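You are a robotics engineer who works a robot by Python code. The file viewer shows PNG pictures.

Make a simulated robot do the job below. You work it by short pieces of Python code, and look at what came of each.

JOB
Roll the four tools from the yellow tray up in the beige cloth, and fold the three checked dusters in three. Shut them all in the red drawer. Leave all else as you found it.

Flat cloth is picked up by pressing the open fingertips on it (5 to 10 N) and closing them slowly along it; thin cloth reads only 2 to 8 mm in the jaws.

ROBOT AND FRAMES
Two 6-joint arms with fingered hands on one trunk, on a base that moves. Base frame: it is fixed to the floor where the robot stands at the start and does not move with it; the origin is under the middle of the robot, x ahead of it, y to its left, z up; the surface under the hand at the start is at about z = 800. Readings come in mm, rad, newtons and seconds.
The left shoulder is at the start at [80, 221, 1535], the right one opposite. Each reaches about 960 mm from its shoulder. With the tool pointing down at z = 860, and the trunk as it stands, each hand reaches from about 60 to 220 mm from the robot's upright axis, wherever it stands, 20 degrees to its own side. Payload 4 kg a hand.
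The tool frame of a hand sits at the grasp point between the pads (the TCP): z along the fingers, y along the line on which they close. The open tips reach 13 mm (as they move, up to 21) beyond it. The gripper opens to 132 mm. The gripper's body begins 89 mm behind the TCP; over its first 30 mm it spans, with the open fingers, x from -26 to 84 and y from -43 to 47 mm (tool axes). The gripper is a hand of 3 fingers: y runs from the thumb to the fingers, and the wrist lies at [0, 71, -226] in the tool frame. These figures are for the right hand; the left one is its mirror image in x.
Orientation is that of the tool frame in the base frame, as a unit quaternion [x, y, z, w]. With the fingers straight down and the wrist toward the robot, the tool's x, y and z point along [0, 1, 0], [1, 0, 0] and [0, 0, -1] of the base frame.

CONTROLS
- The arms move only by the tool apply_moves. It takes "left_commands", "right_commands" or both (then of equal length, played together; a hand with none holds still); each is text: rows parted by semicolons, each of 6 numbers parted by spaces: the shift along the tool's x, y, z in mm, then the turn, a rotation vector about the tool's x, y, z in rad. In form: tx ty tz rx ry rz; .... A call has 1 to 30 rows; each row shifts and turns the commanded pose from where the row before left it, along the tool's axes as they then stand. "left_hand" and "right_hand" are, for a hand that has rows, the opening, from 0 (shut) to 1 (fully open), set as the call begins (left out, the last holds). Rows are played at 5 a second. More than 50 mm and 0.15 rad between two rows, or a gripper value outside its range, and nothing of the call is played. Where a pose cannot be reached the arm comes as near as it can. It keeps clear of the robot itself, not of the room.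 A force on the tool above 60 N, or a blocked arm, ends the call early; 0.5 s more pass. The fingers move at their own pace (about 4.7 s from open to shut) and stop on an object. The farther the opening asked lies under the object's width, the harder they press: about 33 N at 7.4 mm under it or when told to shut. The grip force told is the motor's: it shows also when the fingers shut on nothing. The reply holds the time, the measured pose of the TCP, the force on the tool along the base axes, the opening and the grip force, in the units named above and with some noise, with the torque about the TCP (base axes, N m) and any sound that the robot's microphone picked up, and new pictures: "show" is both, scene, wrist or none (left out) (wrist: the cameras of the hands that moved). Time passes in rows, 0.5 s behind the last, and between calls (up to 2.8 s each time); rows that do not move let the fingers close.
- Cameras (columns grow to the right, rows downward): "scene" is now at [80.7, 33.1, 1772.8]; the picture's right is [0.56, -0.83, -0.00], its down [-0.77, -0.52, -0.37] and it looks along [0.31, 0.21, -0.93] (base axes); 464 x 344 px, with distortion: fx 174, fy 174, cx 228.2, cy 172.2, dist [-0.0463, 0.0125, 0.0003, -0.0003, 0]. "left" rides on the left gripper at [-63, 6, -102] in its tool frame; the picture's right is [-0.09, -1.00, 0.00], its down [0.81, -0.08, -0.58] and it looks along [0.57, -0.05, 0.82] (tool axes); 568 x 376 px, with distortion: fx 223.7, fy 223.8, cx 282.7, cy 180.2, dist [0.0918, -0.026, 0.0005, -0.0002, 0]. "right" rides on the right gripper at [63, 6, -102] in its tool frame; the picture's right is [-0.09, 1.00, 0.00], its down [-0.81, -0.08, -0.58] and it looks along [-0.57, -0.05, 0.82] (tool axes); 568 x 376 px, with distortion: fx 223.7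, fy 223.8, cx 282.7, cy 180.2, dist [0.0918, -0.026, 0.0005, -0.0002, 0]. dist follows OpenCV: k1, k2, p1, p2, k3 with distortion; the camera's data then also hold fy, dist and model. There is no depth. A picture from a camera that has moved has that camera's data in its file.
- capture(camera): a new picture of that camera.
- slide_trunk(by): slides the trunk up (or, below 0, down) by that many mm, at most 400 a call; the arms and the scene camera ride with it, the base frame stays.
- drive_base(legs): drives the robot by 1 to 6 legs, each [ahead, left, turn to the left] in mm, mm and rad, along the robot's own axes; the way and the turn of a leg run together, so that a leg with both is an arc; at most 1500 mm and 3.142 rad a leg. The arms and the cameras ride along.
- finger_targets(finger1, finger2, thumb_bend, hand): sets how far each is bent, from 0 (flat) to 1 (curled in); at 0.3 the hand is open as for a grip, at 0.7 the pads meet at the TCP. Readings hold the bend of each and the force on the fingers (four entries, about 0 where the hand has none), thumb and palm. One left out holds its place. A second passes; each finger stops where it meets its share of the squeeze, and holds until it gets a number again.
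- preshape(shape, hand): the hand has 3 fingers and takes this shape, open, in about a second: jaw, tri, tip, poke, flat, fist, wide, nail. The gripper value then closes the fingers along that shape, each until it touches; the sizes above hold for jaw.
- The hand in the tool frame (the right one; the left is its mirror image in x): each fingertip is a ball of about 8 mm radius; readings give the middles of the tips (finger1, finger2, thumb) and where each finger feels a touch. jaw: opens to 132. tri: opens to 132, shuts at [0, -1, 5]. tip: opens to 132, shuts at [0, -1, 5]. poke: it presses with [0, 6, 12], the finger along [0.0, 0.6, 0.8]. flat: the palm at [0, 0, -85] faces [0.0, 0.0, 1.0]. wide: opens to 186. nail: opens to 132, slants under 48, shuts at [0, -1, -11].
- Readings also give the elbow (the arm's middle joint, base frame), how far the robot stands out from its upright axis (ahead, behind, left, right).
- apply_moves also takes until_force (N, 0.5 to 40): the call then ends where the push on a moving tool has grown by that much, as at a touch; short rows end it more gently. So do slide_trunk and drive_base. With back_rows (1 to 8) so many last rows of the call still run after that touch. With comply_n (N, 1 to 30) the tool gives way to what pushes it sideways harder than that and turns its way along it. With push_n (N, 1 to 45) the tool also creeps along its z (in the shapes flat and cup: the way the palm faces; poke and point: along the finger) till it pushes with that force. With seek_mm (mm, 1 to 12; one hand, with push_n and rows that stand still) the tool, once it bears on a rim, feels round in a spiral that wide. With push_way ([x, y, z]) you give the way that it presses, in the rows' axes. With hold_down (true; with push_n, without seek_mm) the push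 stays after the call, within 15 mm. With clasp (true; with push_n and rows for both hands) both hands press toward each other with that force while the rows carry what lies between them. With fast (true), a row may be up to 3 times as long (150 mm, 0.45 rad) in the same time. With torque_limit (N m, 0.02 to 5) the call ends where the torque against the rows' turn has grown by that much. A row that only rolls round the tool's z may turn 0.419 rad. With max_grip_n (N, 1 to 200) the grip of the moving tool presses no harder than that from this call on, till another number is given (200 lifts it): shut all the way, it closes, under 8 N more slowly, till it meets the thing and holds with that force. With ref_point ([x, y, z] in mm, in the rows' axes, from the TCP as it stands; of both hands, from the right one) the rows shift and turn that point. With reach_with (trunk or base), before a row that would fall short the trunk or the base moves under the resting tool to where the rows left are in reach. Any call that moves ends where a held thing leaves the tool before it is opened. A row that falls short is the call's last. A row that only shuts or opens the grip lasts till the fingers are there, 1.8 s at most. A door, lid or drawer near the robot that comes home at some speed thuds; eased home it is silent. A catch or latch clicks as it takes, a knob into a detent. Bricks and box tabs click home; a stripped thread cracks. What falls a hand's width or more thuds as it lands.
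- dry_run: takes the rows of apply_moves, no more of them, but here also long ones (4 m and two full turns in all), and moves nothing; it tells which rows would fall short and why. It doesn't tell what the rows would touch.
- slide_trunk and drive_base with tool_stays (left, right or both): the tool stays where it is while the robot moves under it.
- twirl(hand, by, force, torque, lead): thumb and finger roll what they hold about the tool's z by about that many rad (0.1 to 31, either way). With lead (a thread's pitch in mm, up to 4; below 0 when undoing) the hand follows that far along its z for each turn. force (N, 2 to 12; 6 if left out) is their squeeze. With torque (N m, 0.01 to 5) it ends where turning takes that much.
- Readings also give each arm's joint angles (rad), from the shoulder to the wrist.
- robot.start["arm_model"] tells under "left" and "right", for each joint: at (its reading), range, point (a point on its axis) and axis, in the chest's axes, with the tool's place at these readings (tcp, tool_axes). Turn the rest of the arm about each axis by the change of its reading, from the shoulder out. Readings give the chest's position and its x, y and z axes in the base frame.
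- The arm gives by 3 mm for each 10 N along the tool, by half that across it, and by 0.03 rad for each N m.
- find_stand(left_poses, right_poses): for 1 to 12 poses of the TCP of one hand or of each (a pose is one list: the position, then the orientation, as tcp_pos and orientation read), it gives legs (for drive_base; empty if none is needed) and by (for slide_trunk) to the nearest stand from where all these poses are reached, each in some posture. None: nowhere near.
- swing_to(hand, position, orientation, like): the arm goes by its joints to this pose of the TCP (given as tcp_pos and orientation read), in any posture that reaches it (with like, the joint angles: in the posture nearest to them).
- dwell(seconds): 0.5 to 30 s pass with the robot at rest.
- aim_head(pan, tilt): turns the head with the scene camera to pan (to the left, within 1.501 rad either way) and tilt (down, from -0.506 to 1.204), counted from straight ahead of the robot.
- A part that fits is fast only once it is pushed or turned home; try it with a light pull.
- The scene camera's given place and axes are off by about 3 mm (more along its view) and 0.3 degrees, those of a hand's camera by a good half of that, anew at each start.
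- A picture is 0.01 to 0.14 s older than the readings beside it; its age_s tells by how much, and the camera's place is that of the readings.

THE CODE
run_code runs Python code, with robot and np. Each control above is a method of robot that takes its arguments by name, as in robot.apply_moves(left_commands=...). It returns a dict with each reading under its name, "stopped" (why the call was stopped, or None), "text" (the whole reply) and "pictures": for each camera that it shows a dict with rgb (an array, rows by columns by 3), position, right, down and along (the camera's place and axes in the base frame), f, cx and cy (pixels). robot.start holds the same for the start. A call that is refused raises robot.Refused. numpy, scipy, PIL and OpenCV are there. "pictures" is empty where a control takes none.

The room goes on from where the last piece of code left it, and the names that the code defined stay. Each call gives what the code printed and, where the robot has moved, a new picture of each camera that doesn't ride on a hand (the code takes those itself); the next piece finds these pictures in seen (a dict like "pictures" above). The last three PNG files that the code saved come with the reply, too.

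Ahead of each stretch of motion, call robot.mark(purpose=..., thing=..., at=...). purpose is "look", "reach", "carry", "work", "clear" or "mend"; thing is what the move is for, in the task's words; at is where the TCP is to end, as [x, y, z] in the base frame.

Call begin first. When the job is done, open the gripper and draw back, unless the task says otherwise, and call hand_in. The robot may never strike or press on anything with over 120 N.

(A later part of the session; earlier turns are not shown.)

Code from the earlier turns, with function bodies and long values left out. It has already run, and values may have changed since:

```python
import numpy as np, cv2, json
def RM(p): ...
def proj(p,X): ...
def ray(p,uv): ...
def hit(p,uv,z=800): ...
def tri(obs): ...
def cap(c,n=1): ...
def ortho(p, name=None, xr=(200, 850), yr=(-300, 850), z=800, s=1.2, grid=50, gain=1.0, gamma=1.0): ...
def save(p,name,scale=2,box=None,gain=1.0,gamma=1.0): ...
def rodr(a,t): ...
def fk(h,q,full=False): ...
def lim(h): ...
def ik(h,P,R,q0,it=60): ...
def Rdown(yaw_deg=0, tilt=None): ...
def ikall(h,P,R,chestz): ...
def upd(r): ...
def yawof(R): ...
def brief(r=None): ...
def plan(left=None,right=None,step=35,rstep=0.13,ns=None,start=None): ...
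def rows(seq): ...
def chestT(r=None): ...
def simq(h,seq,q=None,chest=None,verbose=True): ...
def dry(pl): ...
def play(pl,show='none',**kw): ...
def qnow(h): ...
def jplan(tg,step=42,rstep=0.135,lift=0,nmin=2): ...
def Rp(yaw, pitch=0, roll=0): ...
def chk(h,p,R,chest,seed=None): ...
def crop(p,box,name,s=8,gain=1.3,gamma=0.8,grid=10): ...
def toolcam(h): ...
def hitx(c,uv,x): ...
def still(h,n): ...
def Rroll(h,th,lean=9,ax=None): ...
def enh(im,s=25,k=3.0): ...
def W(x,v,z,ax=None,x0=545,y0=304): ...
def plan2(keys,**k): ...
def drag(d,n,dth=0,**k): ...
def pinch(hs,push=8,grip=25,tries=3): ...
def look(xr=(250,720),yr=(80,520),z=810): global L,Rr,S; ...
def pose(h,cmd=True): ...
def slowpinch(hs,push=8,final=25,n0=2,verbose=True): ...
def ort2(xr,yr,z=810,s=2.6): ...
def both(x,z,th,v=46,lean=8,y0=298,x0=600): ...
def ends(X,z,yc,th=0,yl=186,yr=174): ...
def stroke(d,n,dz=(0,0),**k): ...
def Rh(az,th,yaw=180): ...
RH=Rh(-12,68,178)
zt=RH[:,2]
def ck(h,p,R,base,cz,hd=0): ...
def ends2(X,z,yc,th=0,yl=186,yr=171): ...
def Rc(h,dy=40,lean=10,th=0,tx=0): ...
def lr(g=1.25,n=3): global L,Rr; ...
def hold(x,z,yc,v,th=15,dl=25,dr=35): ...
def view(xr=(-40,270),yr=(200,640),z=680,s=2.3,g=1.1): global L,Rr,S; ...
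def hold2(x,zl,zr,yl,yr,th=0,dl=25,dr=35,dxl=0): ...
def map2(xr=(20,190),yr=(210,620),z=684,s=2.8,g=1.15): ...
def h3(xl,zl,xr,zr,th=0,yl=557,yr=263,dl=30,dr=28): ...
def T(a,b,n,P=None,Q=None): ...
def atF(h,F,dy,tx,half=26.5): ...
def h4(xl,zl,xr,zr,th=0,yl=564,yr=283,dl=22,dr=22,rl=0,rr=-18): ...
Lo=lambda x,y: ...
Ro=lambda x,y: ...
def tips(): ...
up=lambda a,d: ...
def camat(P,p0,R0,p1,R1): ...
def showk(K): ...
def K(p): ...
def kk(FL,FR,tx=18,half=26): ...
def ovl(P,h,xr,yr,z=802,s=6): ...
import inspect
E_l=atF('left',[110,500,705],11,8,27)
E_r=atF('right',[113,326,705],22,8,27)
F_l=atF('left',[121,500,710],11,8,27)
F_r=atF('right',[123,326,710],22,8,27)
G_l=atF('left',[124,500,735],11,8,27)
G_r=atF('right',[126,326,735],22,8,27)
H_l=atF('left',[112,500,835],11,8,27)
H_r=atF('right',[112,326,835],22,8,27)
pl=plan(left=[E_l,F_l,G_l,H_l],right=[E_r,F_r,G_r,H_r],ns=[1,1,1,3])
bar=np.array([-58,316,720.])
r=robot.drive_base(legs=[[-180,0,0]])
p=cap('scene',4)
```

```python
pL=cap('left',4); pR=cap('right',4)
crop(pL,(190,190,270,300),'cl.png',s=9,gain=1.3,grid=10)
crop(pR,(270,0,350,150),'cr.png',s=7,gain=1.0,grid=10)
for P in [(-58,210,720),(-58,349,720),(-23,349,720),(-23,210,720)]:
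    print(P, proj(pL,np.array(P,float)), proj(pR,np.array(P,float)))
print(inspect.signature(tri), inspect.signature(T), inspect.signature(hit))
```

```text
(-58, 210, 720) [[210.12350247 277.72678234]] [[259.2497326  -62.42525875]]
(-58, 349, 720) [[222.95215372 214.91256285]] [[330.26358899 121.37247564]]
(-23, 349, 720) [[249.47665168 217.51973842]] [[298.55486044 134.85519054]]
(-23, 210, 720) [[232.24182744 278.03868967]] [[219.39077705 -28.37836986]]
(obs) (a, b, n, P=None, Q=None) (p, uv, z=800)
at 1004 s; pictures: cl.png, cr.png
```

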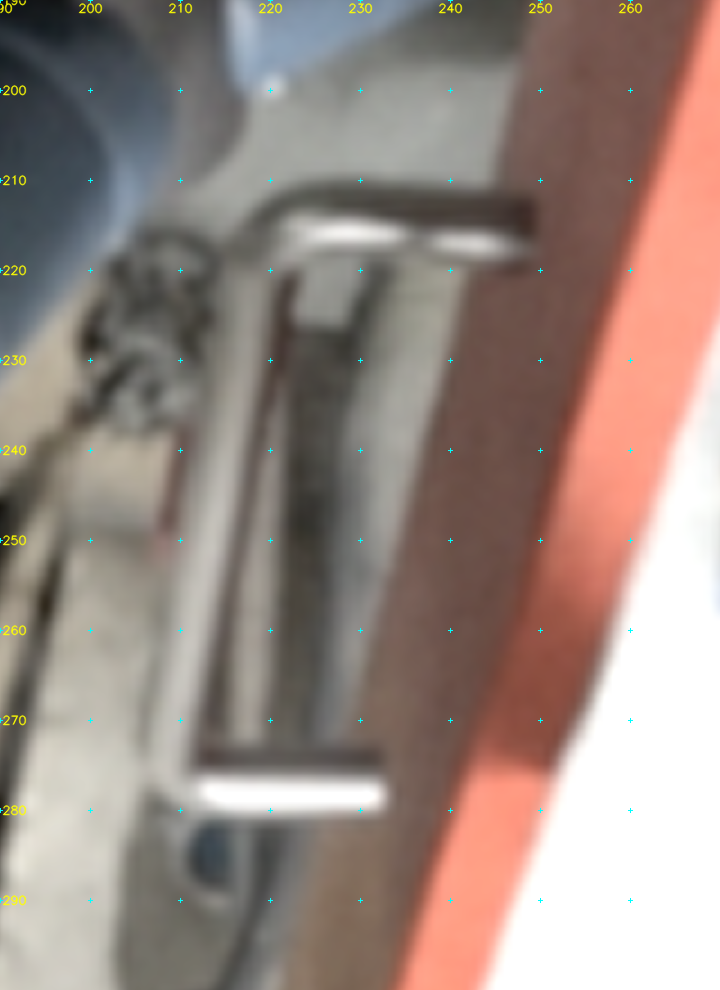

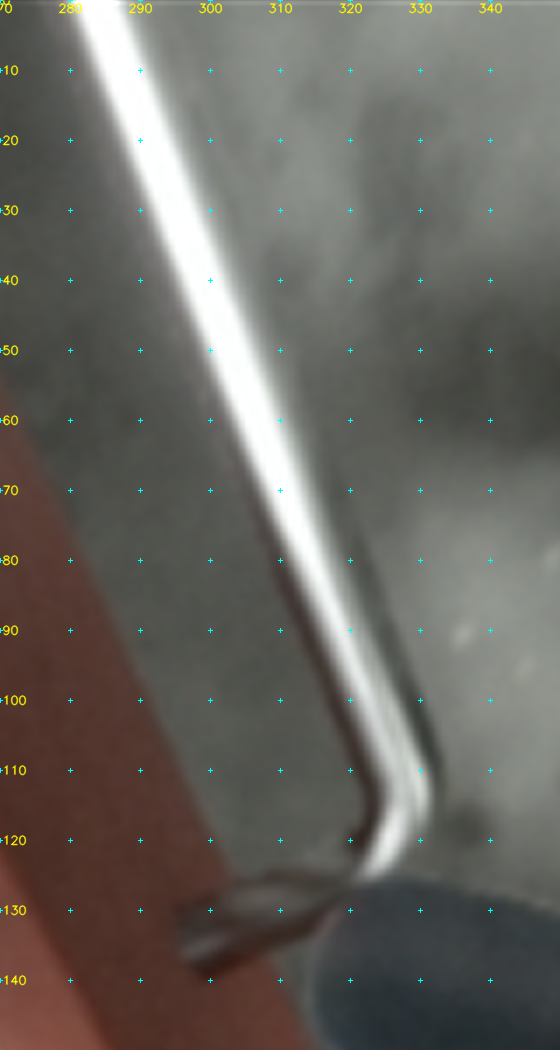

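```python
print(tri([(pL,(219,215)),(pR,(331,122))]), tri([(pL,(248,215)),(pR,(298,134))]))
print(hit(pR,(284,0),720), hit(pR,(307,60),720), hit(pR,(326,107),720), hit(pL,(214,250),720))
bar=np.array([-60,312,720.])
Rl=pose('left')[1]
kr=[(np.array([-85,320,828.]),Rh(-10,25,175)),(np.array([-113,323,783.]),Rh(-12,50,176)),(bar-zt*50,RH)]
kl=[(np.array([-55,560,885.]),Rl),(np.array([-80,620,925.]),Rl),(np.array([-105,670,950.]),Rl)]
pl=plan(left=kl,right=kr,step=30,rstep=0.12)
print(len(pl['right']))
dry(pl)
simq('right',pl['right'][::2])
simq('left',pl['left'][::3])
```

```text
(array([-60.75167822, 349.33999576, 721.5333249 ]), [1.7479433259916983, 2.297064644257361]) (array([-23.47141724, 349.19502502, 716.11289385]), [1.1682268347106386, 1.4761822754845078])
[[-58.52161352 245.83793606 720.        ]] [[-58.58646165 289.60245181 720.        ]] [[-59.20634799 333.89486774 720.        ]] [[-60.5604216  278.01904482 720.        ]]
11
every row is in reach
left fingertips at the last pose, as now bent (base frame): [[-136.0, 677.0, 942.0], [-131.0, 654.0, 941.0], [-82.0, 676.0, 951.0]]
right fingertips at the last pose, as now bent (base frame): [[-115.0, 312.0, 712.0], [-109.0, 335.0, 714.0], [-94.0, 318.0, 764.0]]
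right rows 5 worst err 0.2 min margin 0.42 end q [-0.6  -0.45  1.24 -2.34 -1.34 -0.53]
left rows 3 worst err 0.0 min margin 0.17 end q [-0.57 -0.27  2.39 -0.54 -1.46 -2.51]
at 1004 s; pictures: scene
```

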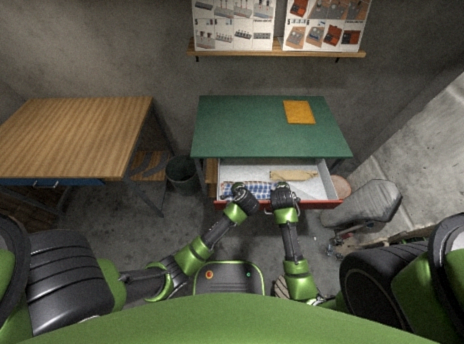

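```python
robot.mark(purpose="reach",thing="red drawer handle",at=[-57,311,719])
r=play(pl,left_hand=0.8,right_hand=0.3)
brief()
print(r['text'][:1500])
pR=cap('right',4)
crop(pR,(0,0,568,376),'cr.png',s=2.5,gain=1.2,grid=50)
for P in [(-60,210,720),(-60,349,720),(-60,312,720),(-23,349,720),(-23,210,720)]:
    print(P, proj(pR,np.array(P,float)))
view()
```

```text
t 1006.5 stopped None base [-483.8, 548.3, 0.001] chest z 1380.8
  left [-108.6, 670.1, 950.8] yaw -169.2 z [ 0.14  0.03 -0.99] F [-0.5, -0.3, -0.2] open 105.0 grip 0.0 ff [0.0, 0.0, 0.0, 0.1, 0.1, 0.0] q [-0.53 -0.32  2.45 -0.52 -1.46 -2.54]
  right [-107.8, 321.3, 740.4] yaw 163.0 z [ 0.91 -0.19 -0.37] F [-3.0, 0.1, -0.7] open 39.7 grip 0.1 ff [0.0, 0.0, 0.0, 0.0, 0.1, 0.1] q [-0.6  -0.46  1.24 -2.34 -1.33 -0.53]
  >> left joints allow a turn about the tool's z of: [0.349, -0.873]
  >> right joints allow a turn about the tool's z of: [4.014, -0.349]
  >> stops so far: 1
clock: 1006.5
left_tcp_pos: [-108.6, 670.1, 950.8]
left_orientation: [0.769, -0.636, 0.045, -0.056]
left_ft_force: [-0.5, -0.3, -0.2]
left_wrist_torque: [0.04, -0.06, -0.02]
left_opening: 105.0
left_grasp_force: 0.0
left_shape: jaw
left_bend: [0.38, 0.38, 0.38]
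left_finger forces: [0.0, 0.0, 0.0, 0.1, 0.1, 0.0]
left_fingertips: [[-11.7, 60.4, 4.6], [12.6, 62.0, 5.0], [0.2, -60.7, 4.2]]
left_joint angles: [-0.534, -0.316, 0.0, 2.452, -0.522, -1.456, -2.545]
left_elbow: [-476.0, 808.0, 1013.0]
right_tcp_pos: [-107.8, 321.3, 740.4]
right_orientation: [-0.511, 0.652, -0.429, 0.36]
right_ft_force: [-3.0, 0.1, -0.7]
right_wrist_torque: [-0.09, -0.16, 0.03]
right_opening: 39.7
right_grasp_force: 0.1
right_shape: jaw
right_bend: [0.58, 0.58, 0.58]
right_finger forces: [0.0, 0.0, 0.0, 0.0, 0.1, 0.1]
right_fingertips: [[12.5, 27.6, 4.4], [-12.2, 28.2, 5.4], [-0.9, -28.7, 4.5]]
right_joint angles: [-0.597, -0.457, 0.0, 1.244, -2.337, -1.333, -0.532]
right_elbow: [-516.0, 252.0, 1028.0]
left joints allow a turn about the tool's z of: [0.349, -0.873]
right joints allow a turn about the tool's z of: [4.014, -0.349]
trunk travel left (down, up): [-633.0, 207.0]
robot x, y, heading: [-483.8, 548.3, 0.001]
stands out: [450.0, 290.0, 340.0, 380.0]
chest position: [-486.3, 546.2, 1380.8]
chest axes: [[1.0, -0.0009, -0.0005], [0.0009, 1.0, 0.0004], [0.0005, -0.0004, 1.0]]
head pan, tilt: [0.0, 1.0]
stops so far: 1
(-60, 210, 720) [[243.76061671 -69.83355055]]
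(-60, 349, 720) [[292.8162178  175.67711153]]
(-60, 312, 720) [[283.51436947 129.55414935]]
(-23, 349, 720) [[278.03025131 163.8847902 ]]
(-23, 210, 720) [[233.34879679 -32.98174933]]
at 1007 s; pictures: scene, o.png, o2.png, lr.png
```

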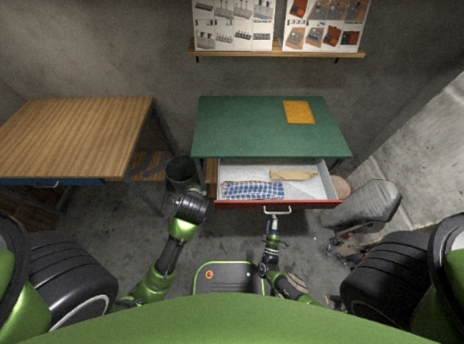

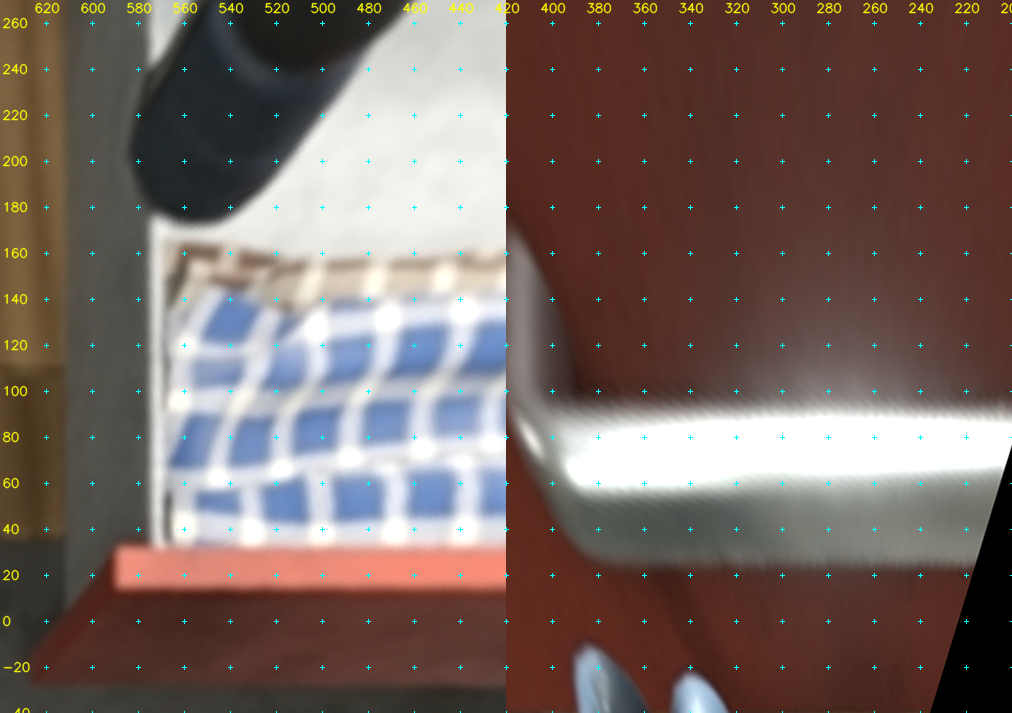

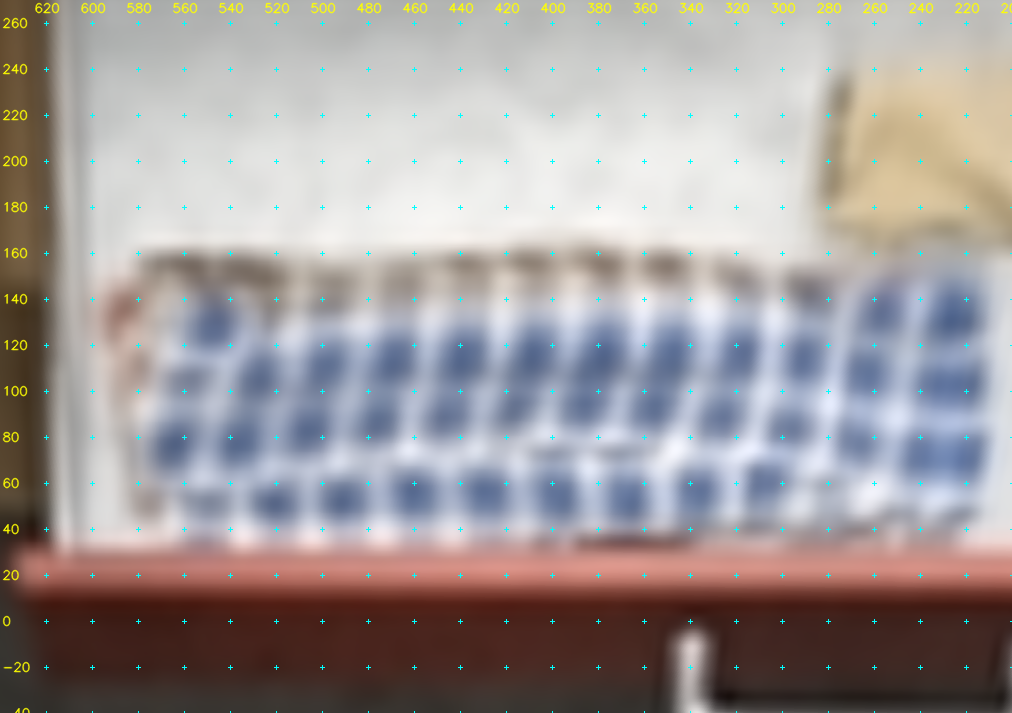

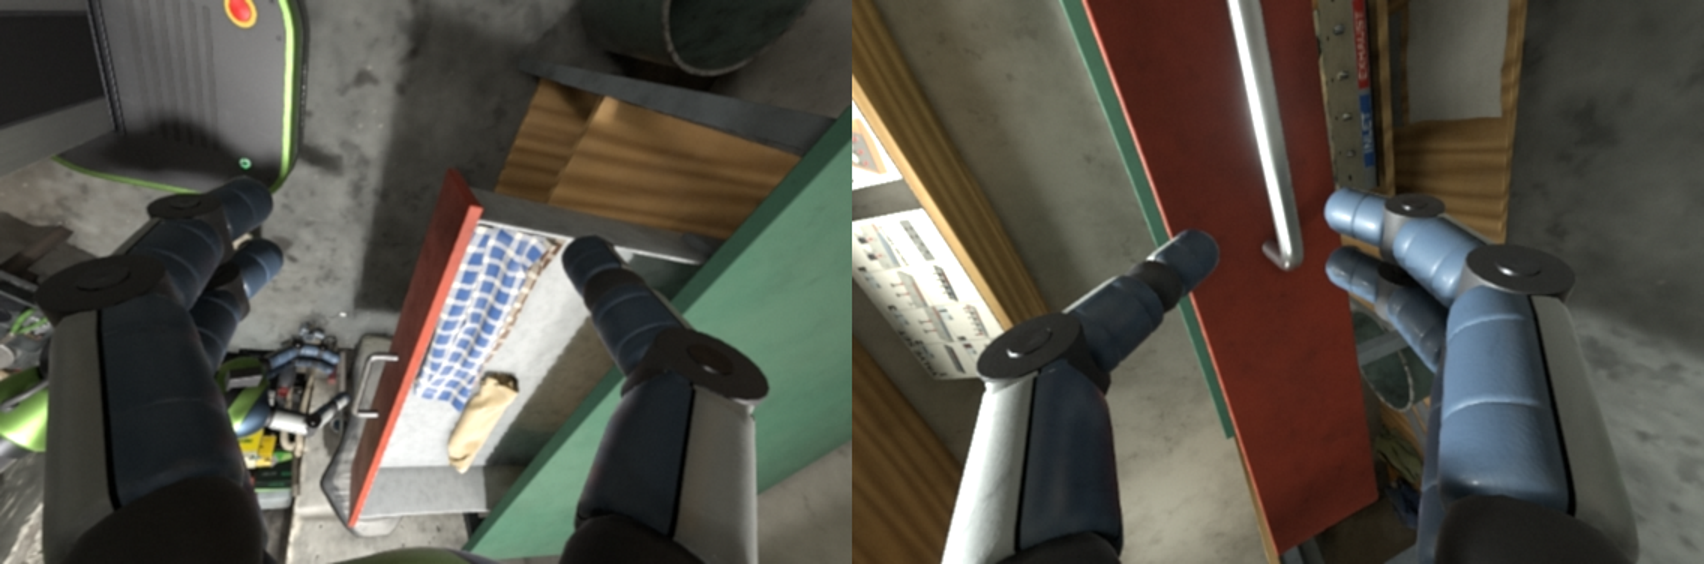

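```python
Rr_,RR_=pose('right')
g=bar+zt*3
pl=plan(right=[(g,RH)],step=20)
dry(pl)
r=play(pl,right_hand=0.27)
r=robot.apply_moves(right_commands="0 0 0 0 0 0;0 0 0 0 0 0",right_hand=0.0,max_grip_n=22); upd(r)
brief(); tips()
lr()
```

```text
every row is in reach
right fingertips at the last pose, as now bent (base frame): [[-66.0, 302.0, 690.0], [-60.0, 326.0, 691.0], [-44.0, 308.0, 743.0]]
t 1009.9 stopped None base [-483.6, 548.3, 0.003] chest z 1380.7
  left [-107.4, 670.0, 950.5] yaw -169.1 z [ 0.14  0.03 -0.99] F [-0.7, -0.5, 0.0] open 105.0 grip 0.1 ff [0.0, 0.0, 0.0, 0.1, 0.0, 0.0] q [-0.54 -0.32  2.45 -0.52 -1.46 -2.54]
  right [-53.1, 311.9, 717.8] yaw 162.7 z [ 0.91 -0.19 -0.37] F [7.7, -0.5, -1.0] open 2.6 grip 22.1 ff [8.6, 6.9, 0.1, 0.1, 12.4, 0.0] q [-0.3  -0.31  1.07 -2.61 -1.23 -0.34]
  >> right joints allow a turn about the tool's z of: [4.189, -0.175]
  >> stops so far: 1
left [[-167.7, 670.3, 937.3], [-164.6, 646.2, 936.6], [-47.8, 681.3, 955.0]]
right [[-54.1, 299.5, 709.5], [-48.8, 323.1, 712.6], [-51.1, 311.5, 720.1]]
at 1010 s; pictures: scene, lr.png
```

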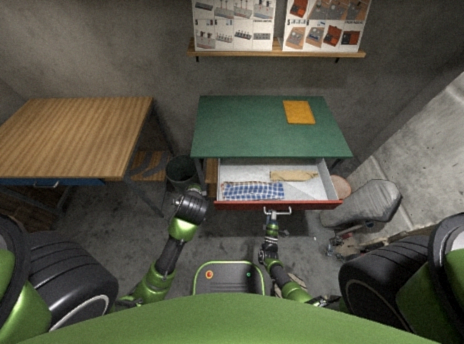

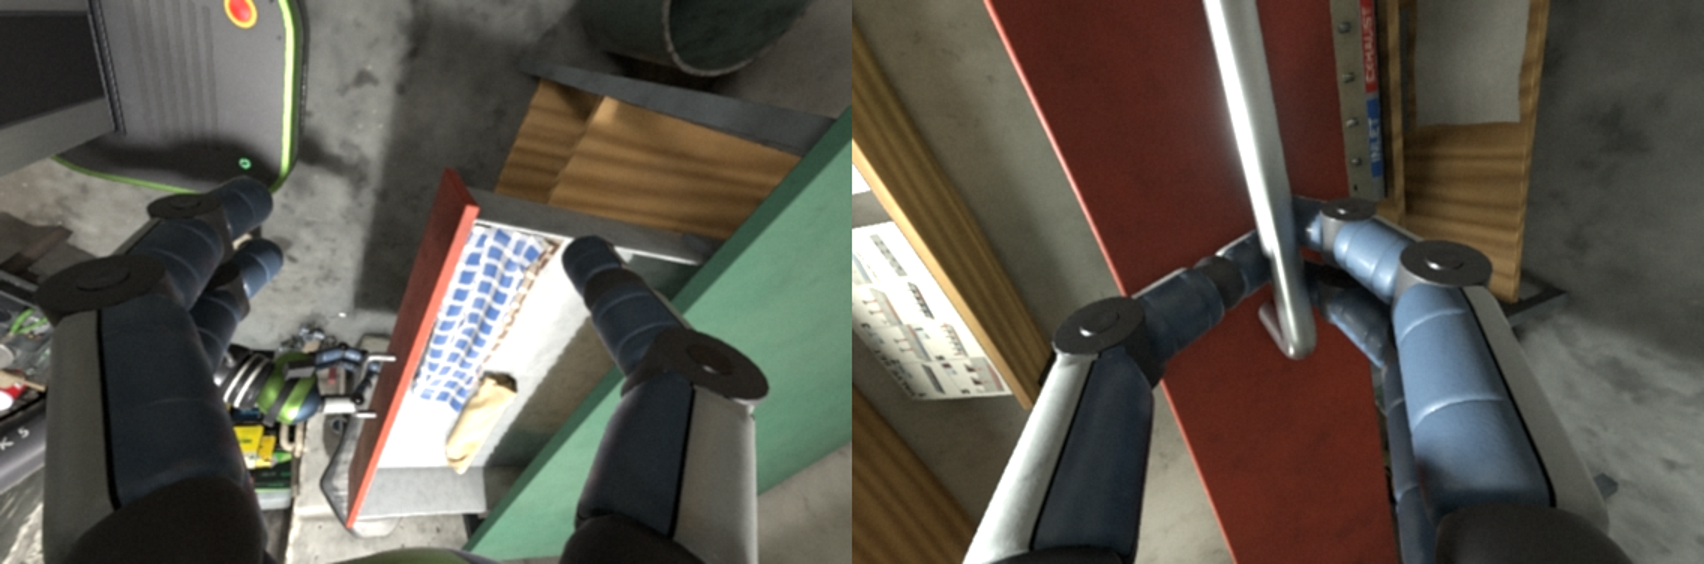

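```python
robot.mark(purpose="work",thing="red drawer (push shut)",at=[262,312,718])
r=robot.drive_base(legs=[[250,0,0]],until_force=30); upd(r)
brief(); tips()
print([l for l in r['text'].split('\n') if 'sound' in l.lower() or 'stop' in l.lower()])
lr()
```

```text
t 1012.4 stopped stopped in leg 1: the held thing left the tool; the commanded pose is now the measured one base [-465.2, 545.3, -0.007] chest z 1380.8
  left [-90.4, 670.1, 950.6] yaw -169.2 z [ 0.14  0.03 -0.99] F [-0.4, -0.2, 0.2] open 105.0 grip 0.1 ff [0.0, 0.0, 0.1, 0.1, 0.0, 0.0] q [-0.53 -0.31  2.45 -0.52 -1.46 -2.54]
  right [-40.5, 311.8, 718.4] yaw 163.0 z [ 0.91 -0.19 -0.37] F [-2.4, 0.4, -1.0] open 0.3 grip 18.7 ff [0.1, 0.4, 0.0, 0.1, 0.0, 0.0] q [-0.3  -0.32  1.07 -2.6  -1.23 -0.35]
  >> stops so far: 1
  >> stopped in leg 1: the held thing left the tool; the commanded pose is now the measured one
left [[-150.7, 670.5, 937.4], [-147.6, 646.4, 936.7], [-30.8, 681.3, 955.1]]
right [[-41.5, 300.1, 713.5], [-36.1, 323.9, 715.2], [-41.0, 311.6, 719.7]]
['stops so far: 1', 'stopped in leg 1: the held thing left the tool; the commanded pose is now the measured one']
at 1012 s; pictures: scene, lr.png
```

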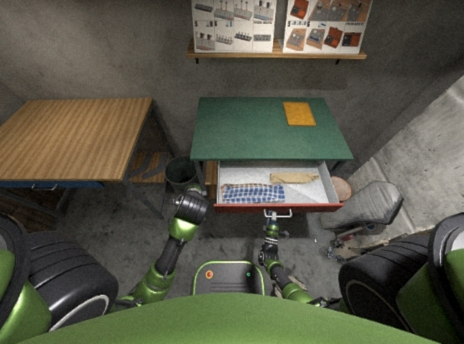

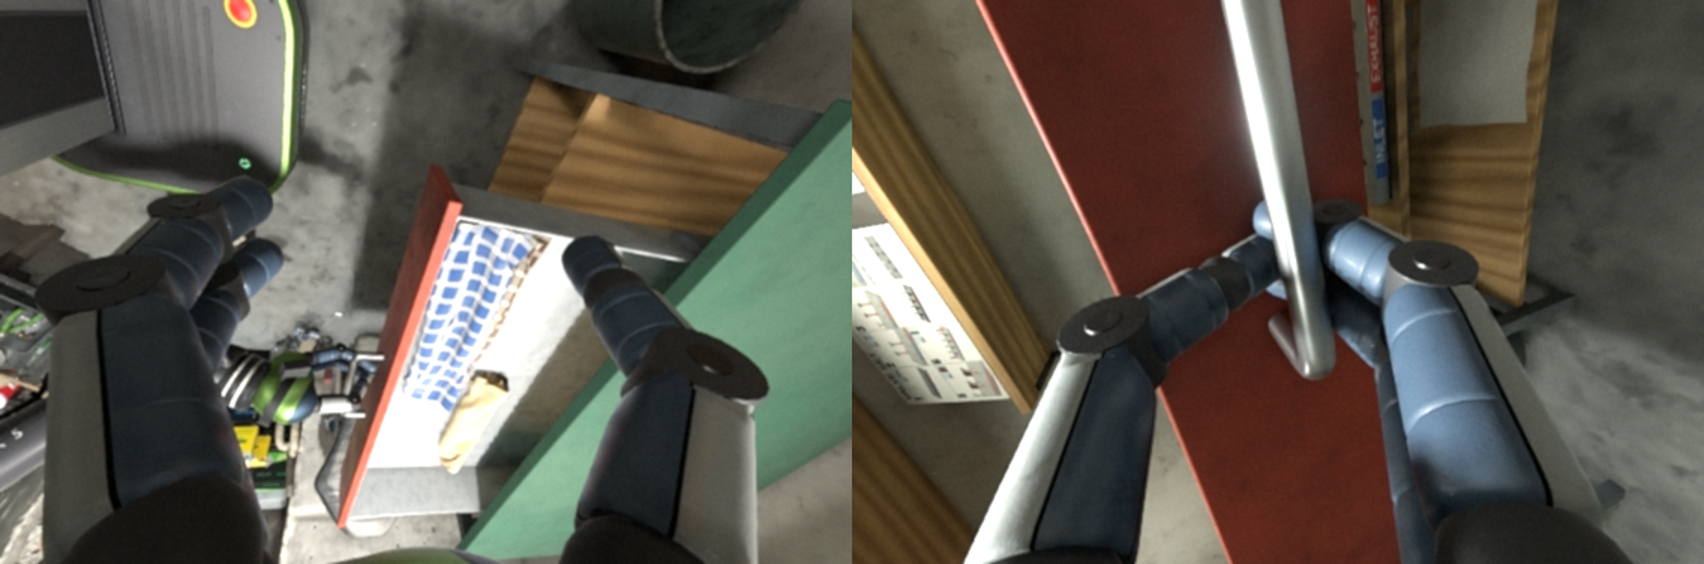

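```python
r=robot.drive_base(legs=[[240,0,0]],until_force=24); upd(r)
brief(); tips()
print([l for l in r['text'].split('\n') if 'sound' in l.lower() or 'stop' in l.lower()])
lr()
```

```text
t 1021.4 stopped None base [-232.7, 549.3, -0.002] chest z 1380.8
  left [147.1, 669.5, 950.9] yaw -169.2 z [ 0.14  0.03 -0.99] F [-0.7, 0.1, -0.2] open 105.0 grip 0.1 ff [0.1, 0.1, 0.0, 0.1, 0.1, 0.1] q [-0.53 -0.31  2.45 -0.52 -1.46 -2.54]
  right [193.0, 311.2, 717.6] yaw 163.3 z [ 0.91 -0.19 -0.38] F [-10.7, 2.1, -1.7] open 0.0 grip 21.7 ff [0.0, 14.7, 0.0, 0.1, 0.0, 0.0] q [-0.31 -0.33  1.08 -2.6  -1.23 -0.35]
  >> stops so far: 1
left [[86.8, 669.9, 937.7], [89.9, 645.8, 937.0], [206.7, 680.7, 955.4]]
right [[192.0, 299.5, 712.7], [196.9, 322.8, 715.2], [192.6, 311.4, 717.8]]
['stops so far: 1']
at 1021 s; pictures: scene, lr.png
```

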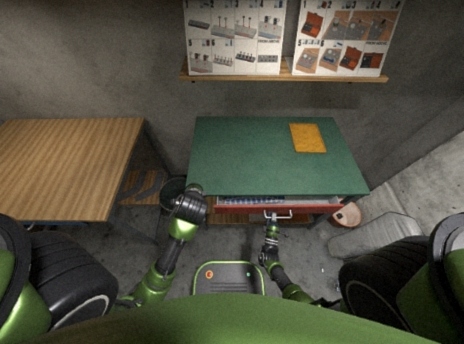

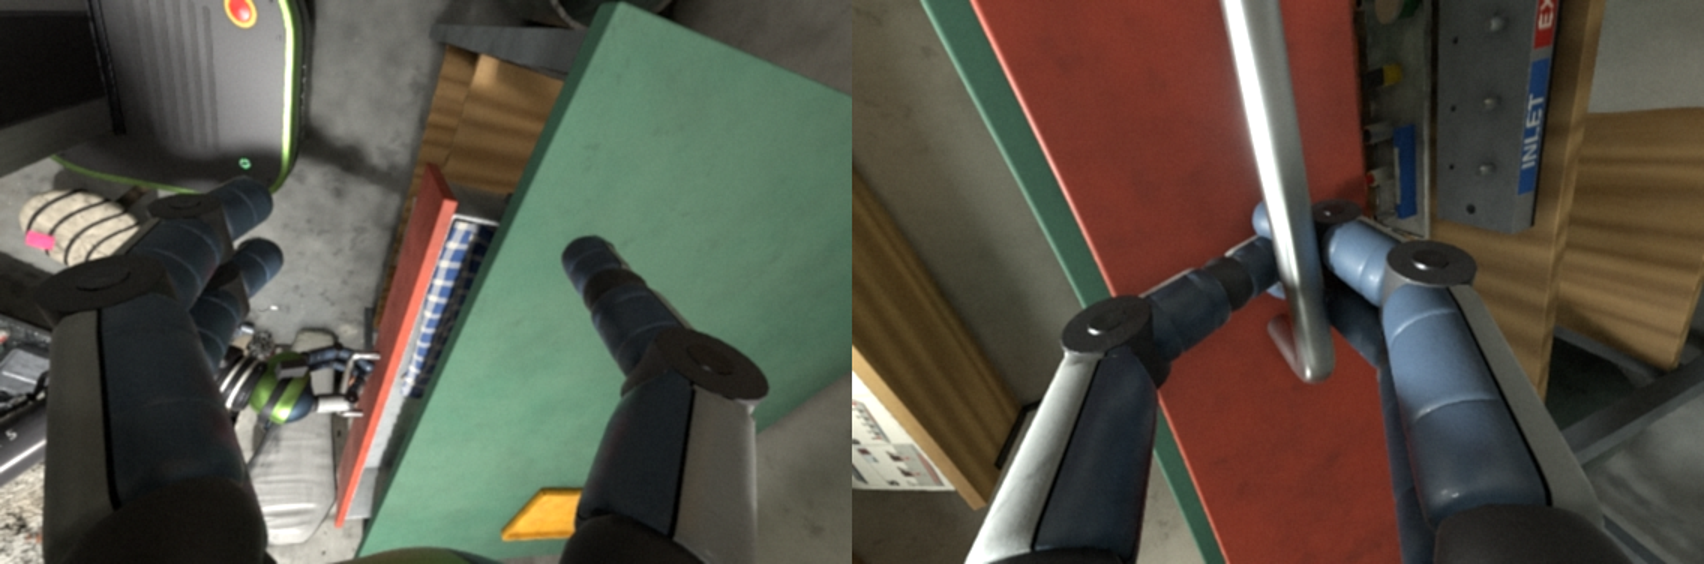

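```python
pR=cap('right',4)
crop(pR,(100,100,460,300),'cr.png',s=4,gain=1.3,grid=20)
P,R=pose('right',cmd=False)
cam=np.array(pR['position']); 
def toolhit(p,uv,xoff):
    a=np.array(hit(p,uv,600)).reshape(3); d=a-cam
    c=R.T@(cam-P); dd=R.T@d
    s=(xoff-c[0])/dd[0]
    q=c+s*dd
    return q, P+R@q
for nm,uv,xo in [('thumb dist joint',(256,187),6),('thumb big joint',(166,213),11),('thumb outer edge1',(222,180),0),('thumb outer edge2',(190,196),0),('thumb outer edge0',(255,166),0)]:
    print(nm,[np.round(v,1) for v in toolhit(pR,uv,xo)])
print(P)
```

```text
thumb dist joint [array([  6. , -10.6, -24. ]), array([173.9, 308.7, 736.4])]
thumb big joint [array([ 11. , -40. , -42.1]), array([167. , 304.1, 770.2])]
thumb outer edge1 [array([  0. , -30.7,  -7.6]), array([197.3, 309.3, 748.9])]
thumb outer edge2 [array([  0. , -43.2, -18.9]), array([191.6, 310.1, 764.7])]
thumb outer edge0 [array([  0. , -14.9,   3.7]), array([201.8, 308.9, 730. ])]
[193.  311.2 717.6]
at 1021 s; pictures: cr.png
```

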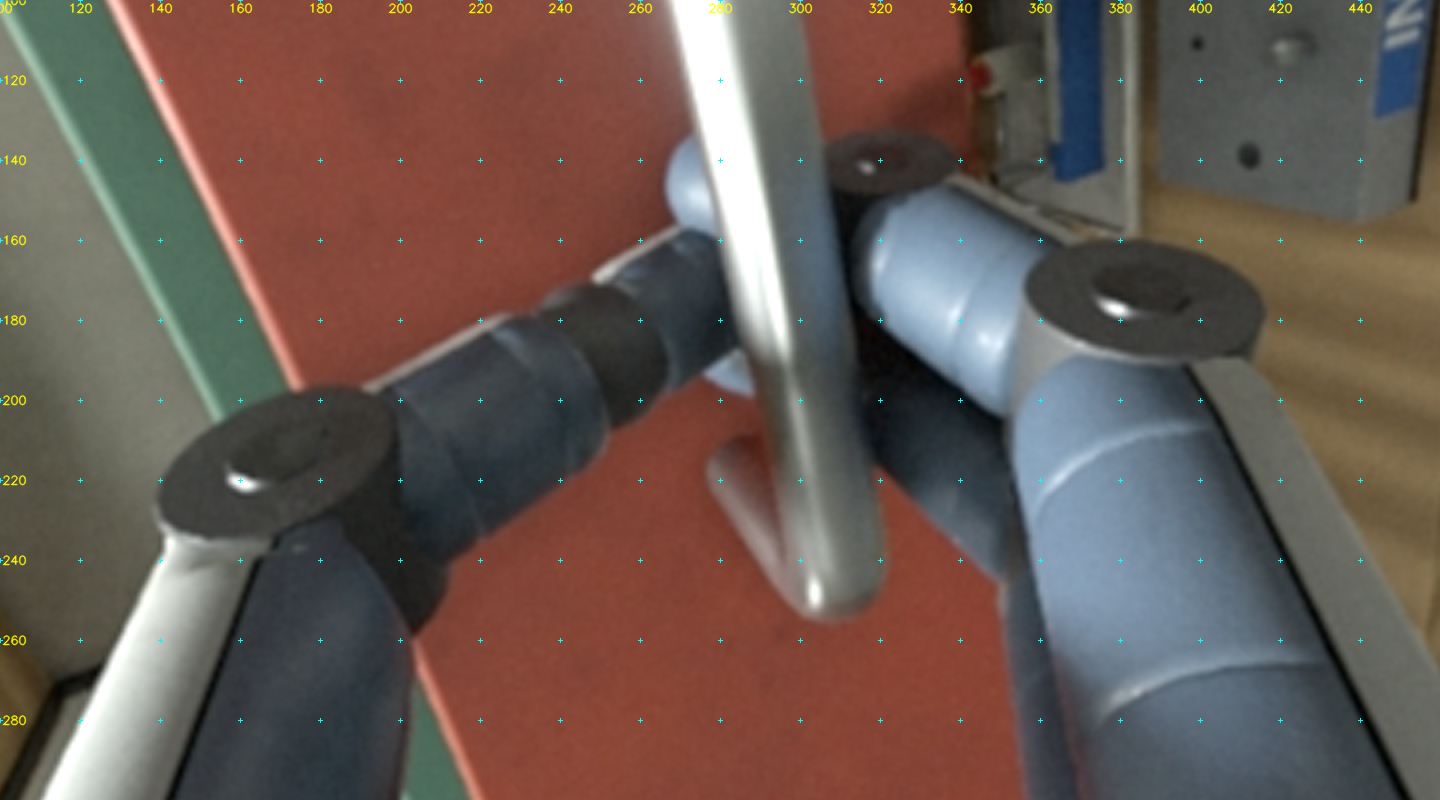

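```python
P,R=pose('right')
print(P)
RH2=Rh(-11,76,178)
k=[(np.array([P[0]+35,P[1],715.5]),RH2),(np.array([P[0]+58,P[1],715.5]),RH2)]
pl=plan(right=k,step=12,rstep=0.05)
dry(pl); simq('right',pl['right'])
pl_=plan(right=k+[(np.array([P[0]+82,P[1],715.5]),RH2)],step=12,rstep=0.05)
dry(pl_); simq('right',pl_['right'])
```

```text
[196.67959983 310.45639929 717.29555766]
every row is in reach
right fingertips at the last pose, as now bent (base frame): [[252.0, 299.0, 711.0], [255.0, 323.0, 712.0], [251.0, 311.0, 715.0]]
right rows 5 worst err 0.3 min margin 0.08 end q [-0.18 -0.06  0.66 -2.78 -1.46 -0.19]
every row is in reach
right fingertips at the last pose, as now bent (base frame): [[276.0, 299.0, 711.0], [279.0, 323.0, 712.0], [275.0, 311.0, 715.0]]
right rows 7 worst err 0.3 min margin 0.06 end q [-0.16  0.02  0.57 -2.8  -1.47 -0.17]
at 1021 s; pictures: scene
```

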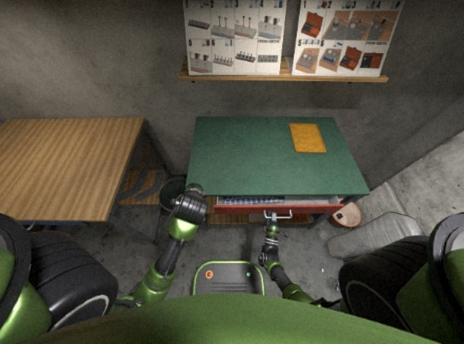

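```python
pl_=plan(right=k+[(np.array([P[0]+80,P[1],715.5]),RH2)],step=12,rstep=0.05)
r=play(pl_,until_force=9)
brief(); tips()
print([l for l in r['text'].split('\n') if 'sound' in l.lower() or 'stop' in l.lower() or 'hear' in l.lower()])
lr()
p=cap('scene',4)
crop(p,(180,170,380,250),'sc.png',s=7,gain=1.3,grid=10)
```

```text
t 1025.5 stopped stopped in row 7 (right hand): the force on the tool changed by as much as was asked; the commanded pose now lies on the row's line, as far along as the tool got base [-232.5, 549.3, -0.002] chest z 1380.8
  left [147.8, 669.6, 950.6] yaw -169.2 z [ 0.14  0.03 -0.99] F [-0.1, 0.0, 0.3] open 105.0 grip 0.0 ff [0.1, 0.0, 0.1, 0.0, 0.1, 0.0] q [-0.53 -0.31  2.45 -0.52 -1.46 -2.54]
  right [263.1, 311.3, 714.0] yaw 162.2 z [ 0.95 -0.18 -0.25] F [-7.9, -0.3, 0.7] open 0.6 grip 2.9 ff [0.1, 8.1, 0.0, 0.0, 0.1, 0.1] q [-0.17 -0.04  0.64 -2.8  -1.46 -0.18]
  >> right joints allow a turn about the tool's z of: [5.585, 0.0]
  >> heard: thud
  >> stops so far: 1
  >> stopped in row 7 (right hand): the force on the tool changed by as much as was asked; the commanded pose now lies on the row's line, as far along as the tool got
left [[87.5, 670.0, 937.4], [90.6, 645.9, 936.7], [207.4, 680.8, 955.1]]
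right [[263.2, 299.3, 706.9], [267.3, 323.3, 711.3], [265.3, 310.6, 718.3]]
['heard: thud', 'stops so far: 1', "stopped in row 7 (right hand): the force on the tool changed by as much as was asked; the commanded pose now lies on the row's line, as far along as the tool got"]
at 1025 s; pictures: scene, lr.png, sc.png
```

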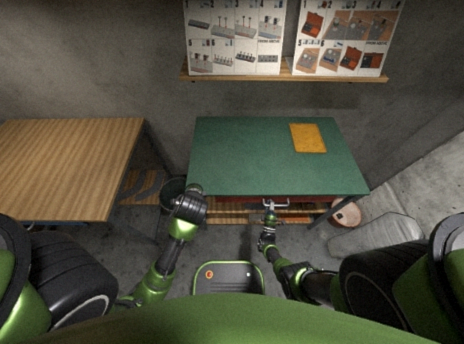

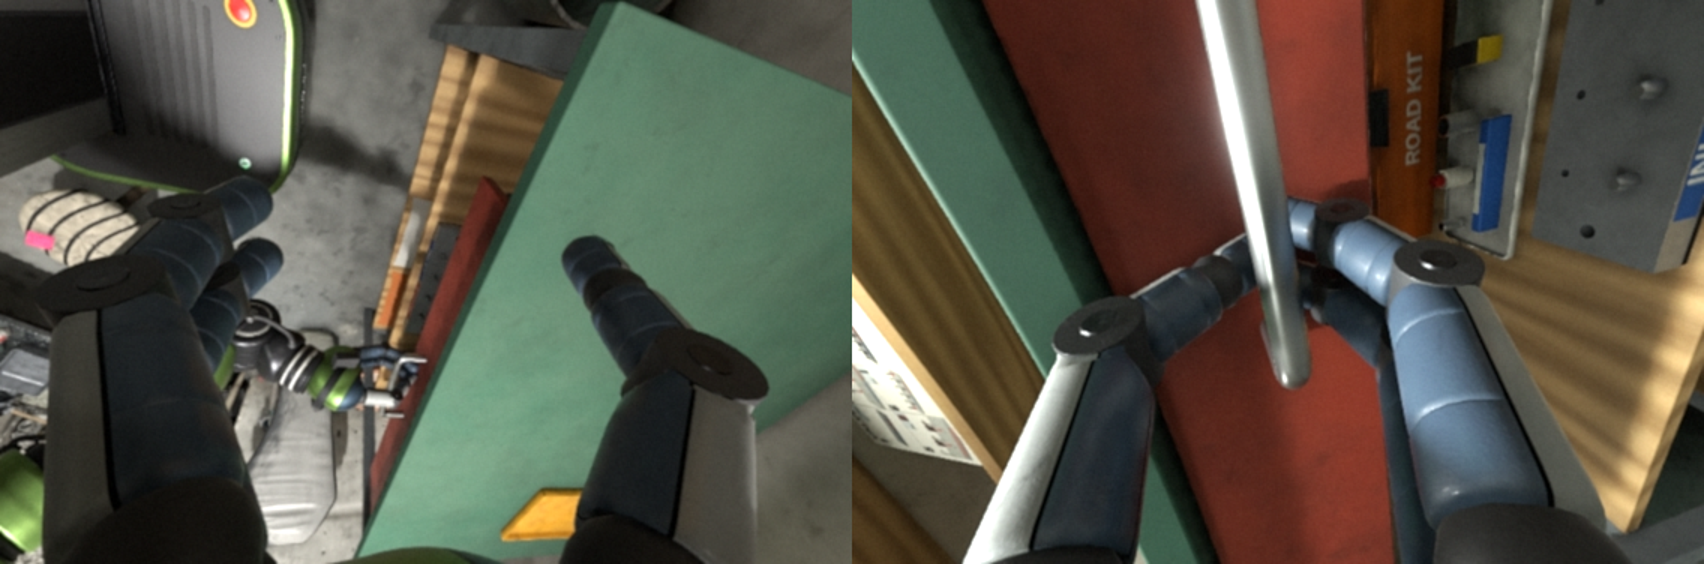

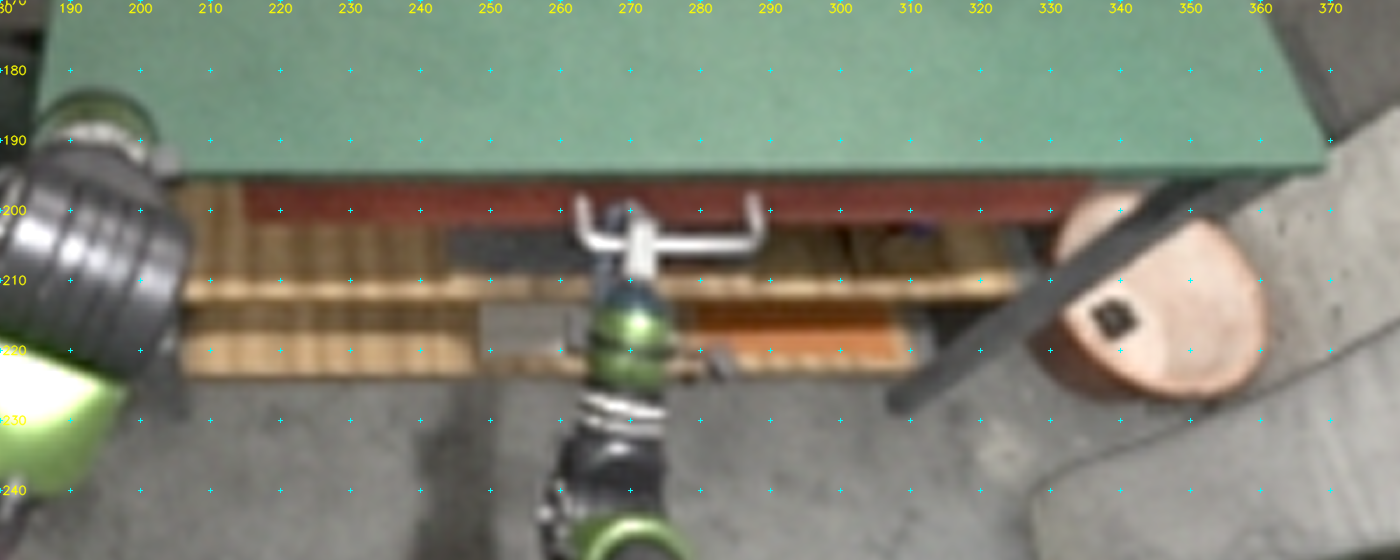

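```python
robot.mark(purpose="clear",thing="red drawer handle",at=[130,330,790])
P,R=pose('right')
print(P)
a=(np.array([255.5,311.5,716.0]),R)
pl=plan(right=[a,a,a,a,a,a],ns=[1,1,1,1,1,1])
dry(pl)
r=play(pl,right_hand=0.28,max_grip_n=200)
brief(); tips()
P,R=pose('right')
k=[(P-R[:,2]*45,R),(np.array([150,325,770.]),Rh(-12,62,178))]
plb=plan(right=k,step=30,rstep=0.1)
dry(plb); simq('right',plb['right'])
lr()
```

```text
[265.990515   311.11198423 713.52283382]
every row is in reach
right fingertips at the last pose, as now bent (base frame): [[255.0, 300.0, 710.0], [259.0, 323.0, 715.0], [258.0, 311.0, 721.0]]
t 1027.1 stopped None base [-232.7, 549.3, -0.002] chest z 1380.8
  left [147.9, 669.4, 950.6] yaw -169.2 z [ 0.14  0.03 -0.99] F [-0.7, 0.0, 0.3] open 105.0 grip 0.0 ff [0.0, 0.1, 0.0, 0.0, 0.0, 0.0] q [-0.53 -0.31  2.45 -0.52 -1.46 -2.54]
  right [254.4, 312.2, 718.1] yaw 161.7 z [ 0.95 -0.19 -0.24] F [-2.8, 0.6, -0.9] open 38.0 grip 0.1 ff [0.1, 0.0, 0.1, 0.0, 0.1, 0.0] q [-0.19 -0.08  0.7  -2.78 -1.44 -0.2 ]
  >> right joints allow a turn about the tool's z of: [5.585, 0.0]
  >> stops so far: 1
left [[87.6, 669.8, 937.4], [90.7, 645.7, 936.7], [207.5, 680.6, 955.1]]
right [[250.9, 300.9, 690.4], [256.4, 324.9, 690.9], [264.6, 309.7, 744.5]]
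every row is in reach
right fingertips at the last pose, as now bent (base frame): [[139.0, 316.0, 743.0], [145.0, 339.0, 743.0], [165.0, 320.0, 792.0]]
right rows 5 worst err 0.2 min margin 0.09 end q [-0.59 -0.55  1.51 -2.23 -1.13 -0.69]
at 1027 s; pictures: scene, lr.png
```

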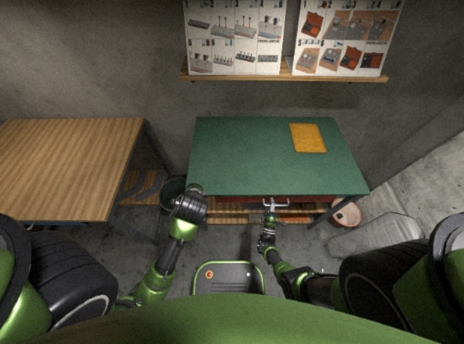

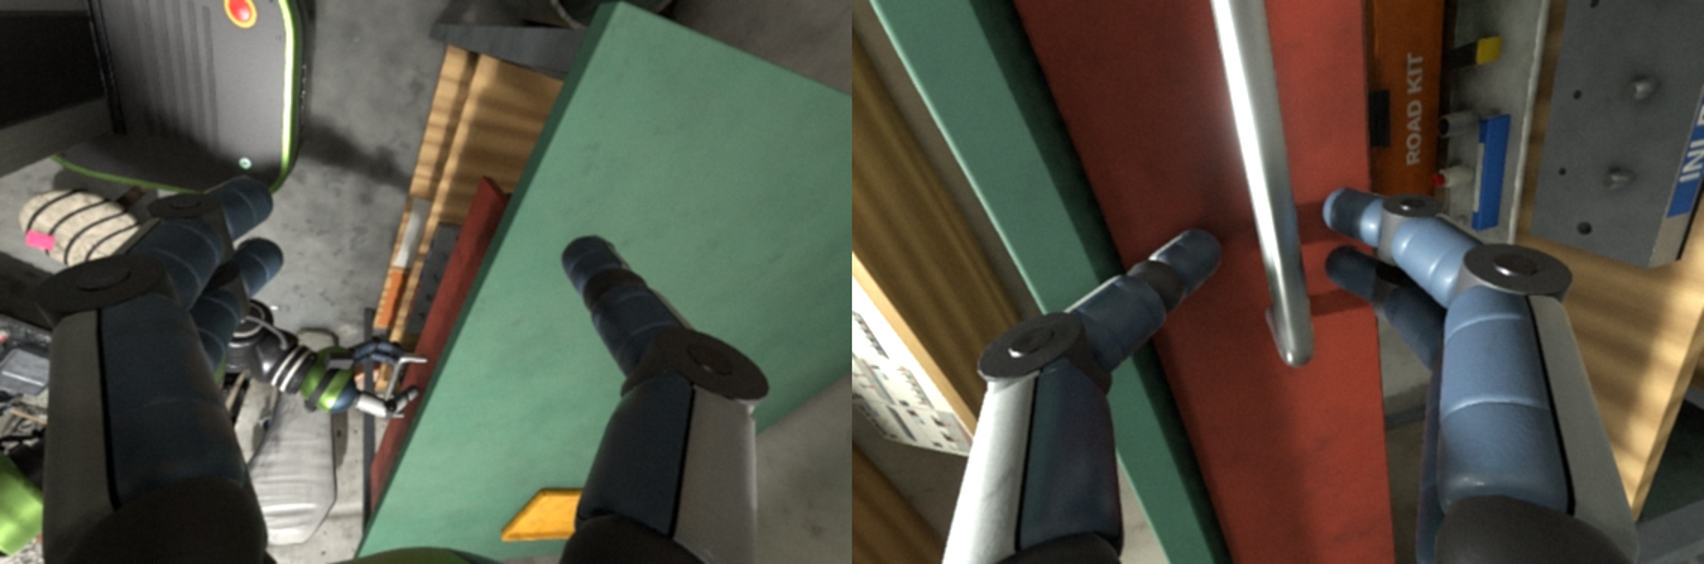

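```python
pl1=plan(right=[k[0]],step=25)
r=play(pl1)
pl2=plan(right=[(np.array([135,328,785.]),Rh(-12,60,178))],step=25,rstep=0.08)
dry(pl2)
r=play(pl2,right_hand=0.7)
brief()
p=cap('scene',4)
crop(p,(170,100,390,250),'sc.png',s=6,gain=1.3,grid=10)
pR=cap('right',4); pL=cap('left',4)
for Pq in [(240,210,720),(240,349,720),(276,210,720),(276,349,720)]:
    print(Pq, proj(p,np.array(Pq,float)), proj(pR,np.array(Pq,float)), proj(pL,np.array(Pq,float)))
crop(pR,(200,0,380,220),'cr.png',s=5,gain=1.3,grid=20)
lr()
```

```text
every row is in reach
right fingertips at the last pose, as now bent (base frame): [[122.0, 320.0, 758.0], [129.0, 343.0, 758.0], [151.0, 324.0, 807.0]]
t 1029.9 stopped None base [-232.7, 549.3, -0.002] chest z 1380.8
  left [147.4, 669.0, 950.8] yaw -169.2 z [ 0.14  0.03 -0.99] F [-0.4, -0.1, 0.1] open 105.0 grip 0.1 ff [0.0, 0.0, 0.0, 0.0, 0.0, 0.0] q [-0.53 -0.31  2.45 -0.52 -1.46 -2.54]
  right [133.1, 328.8, 784.4] yaw 163.7 z [ 0.85 -0.18 -0.5 ] F [-2.7, 0.7, -0.7] open 92.5 grip 0.0 ff [0.1, 0.0, 0.1, 0.0, 0.0, 0.1] q [-0.74 -0.62  1.62 -2.08 -1.19 -0.81]
  >> right joints allow a turn about the tool's z of: [4.014, -0.524]
  >> stops so far: 1
(240, 210, 720) [[288.09313825 204.12585783]] [[255.45020077 -32.62428518]] [[254.40358824 276.20339151]]
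(240, 349, 720) [[263.38903231 204.28225631]] [[292.83696779 140.54760793]] [[267.84403196 238.86042763]]
(276, 210, 720) [[286.94226453 198.20551345]] [[241.41225716 -11.93924479]] [[268.22732549 276.52831197]]
(276, 349, 720) [[262.70421244 198.33684504]] [[278.05966094 136.90705818]] [[283.22118066 240.0153983 ]]
at 1030 s; pictures: scene, sc.png, cr.png, lr.png
```

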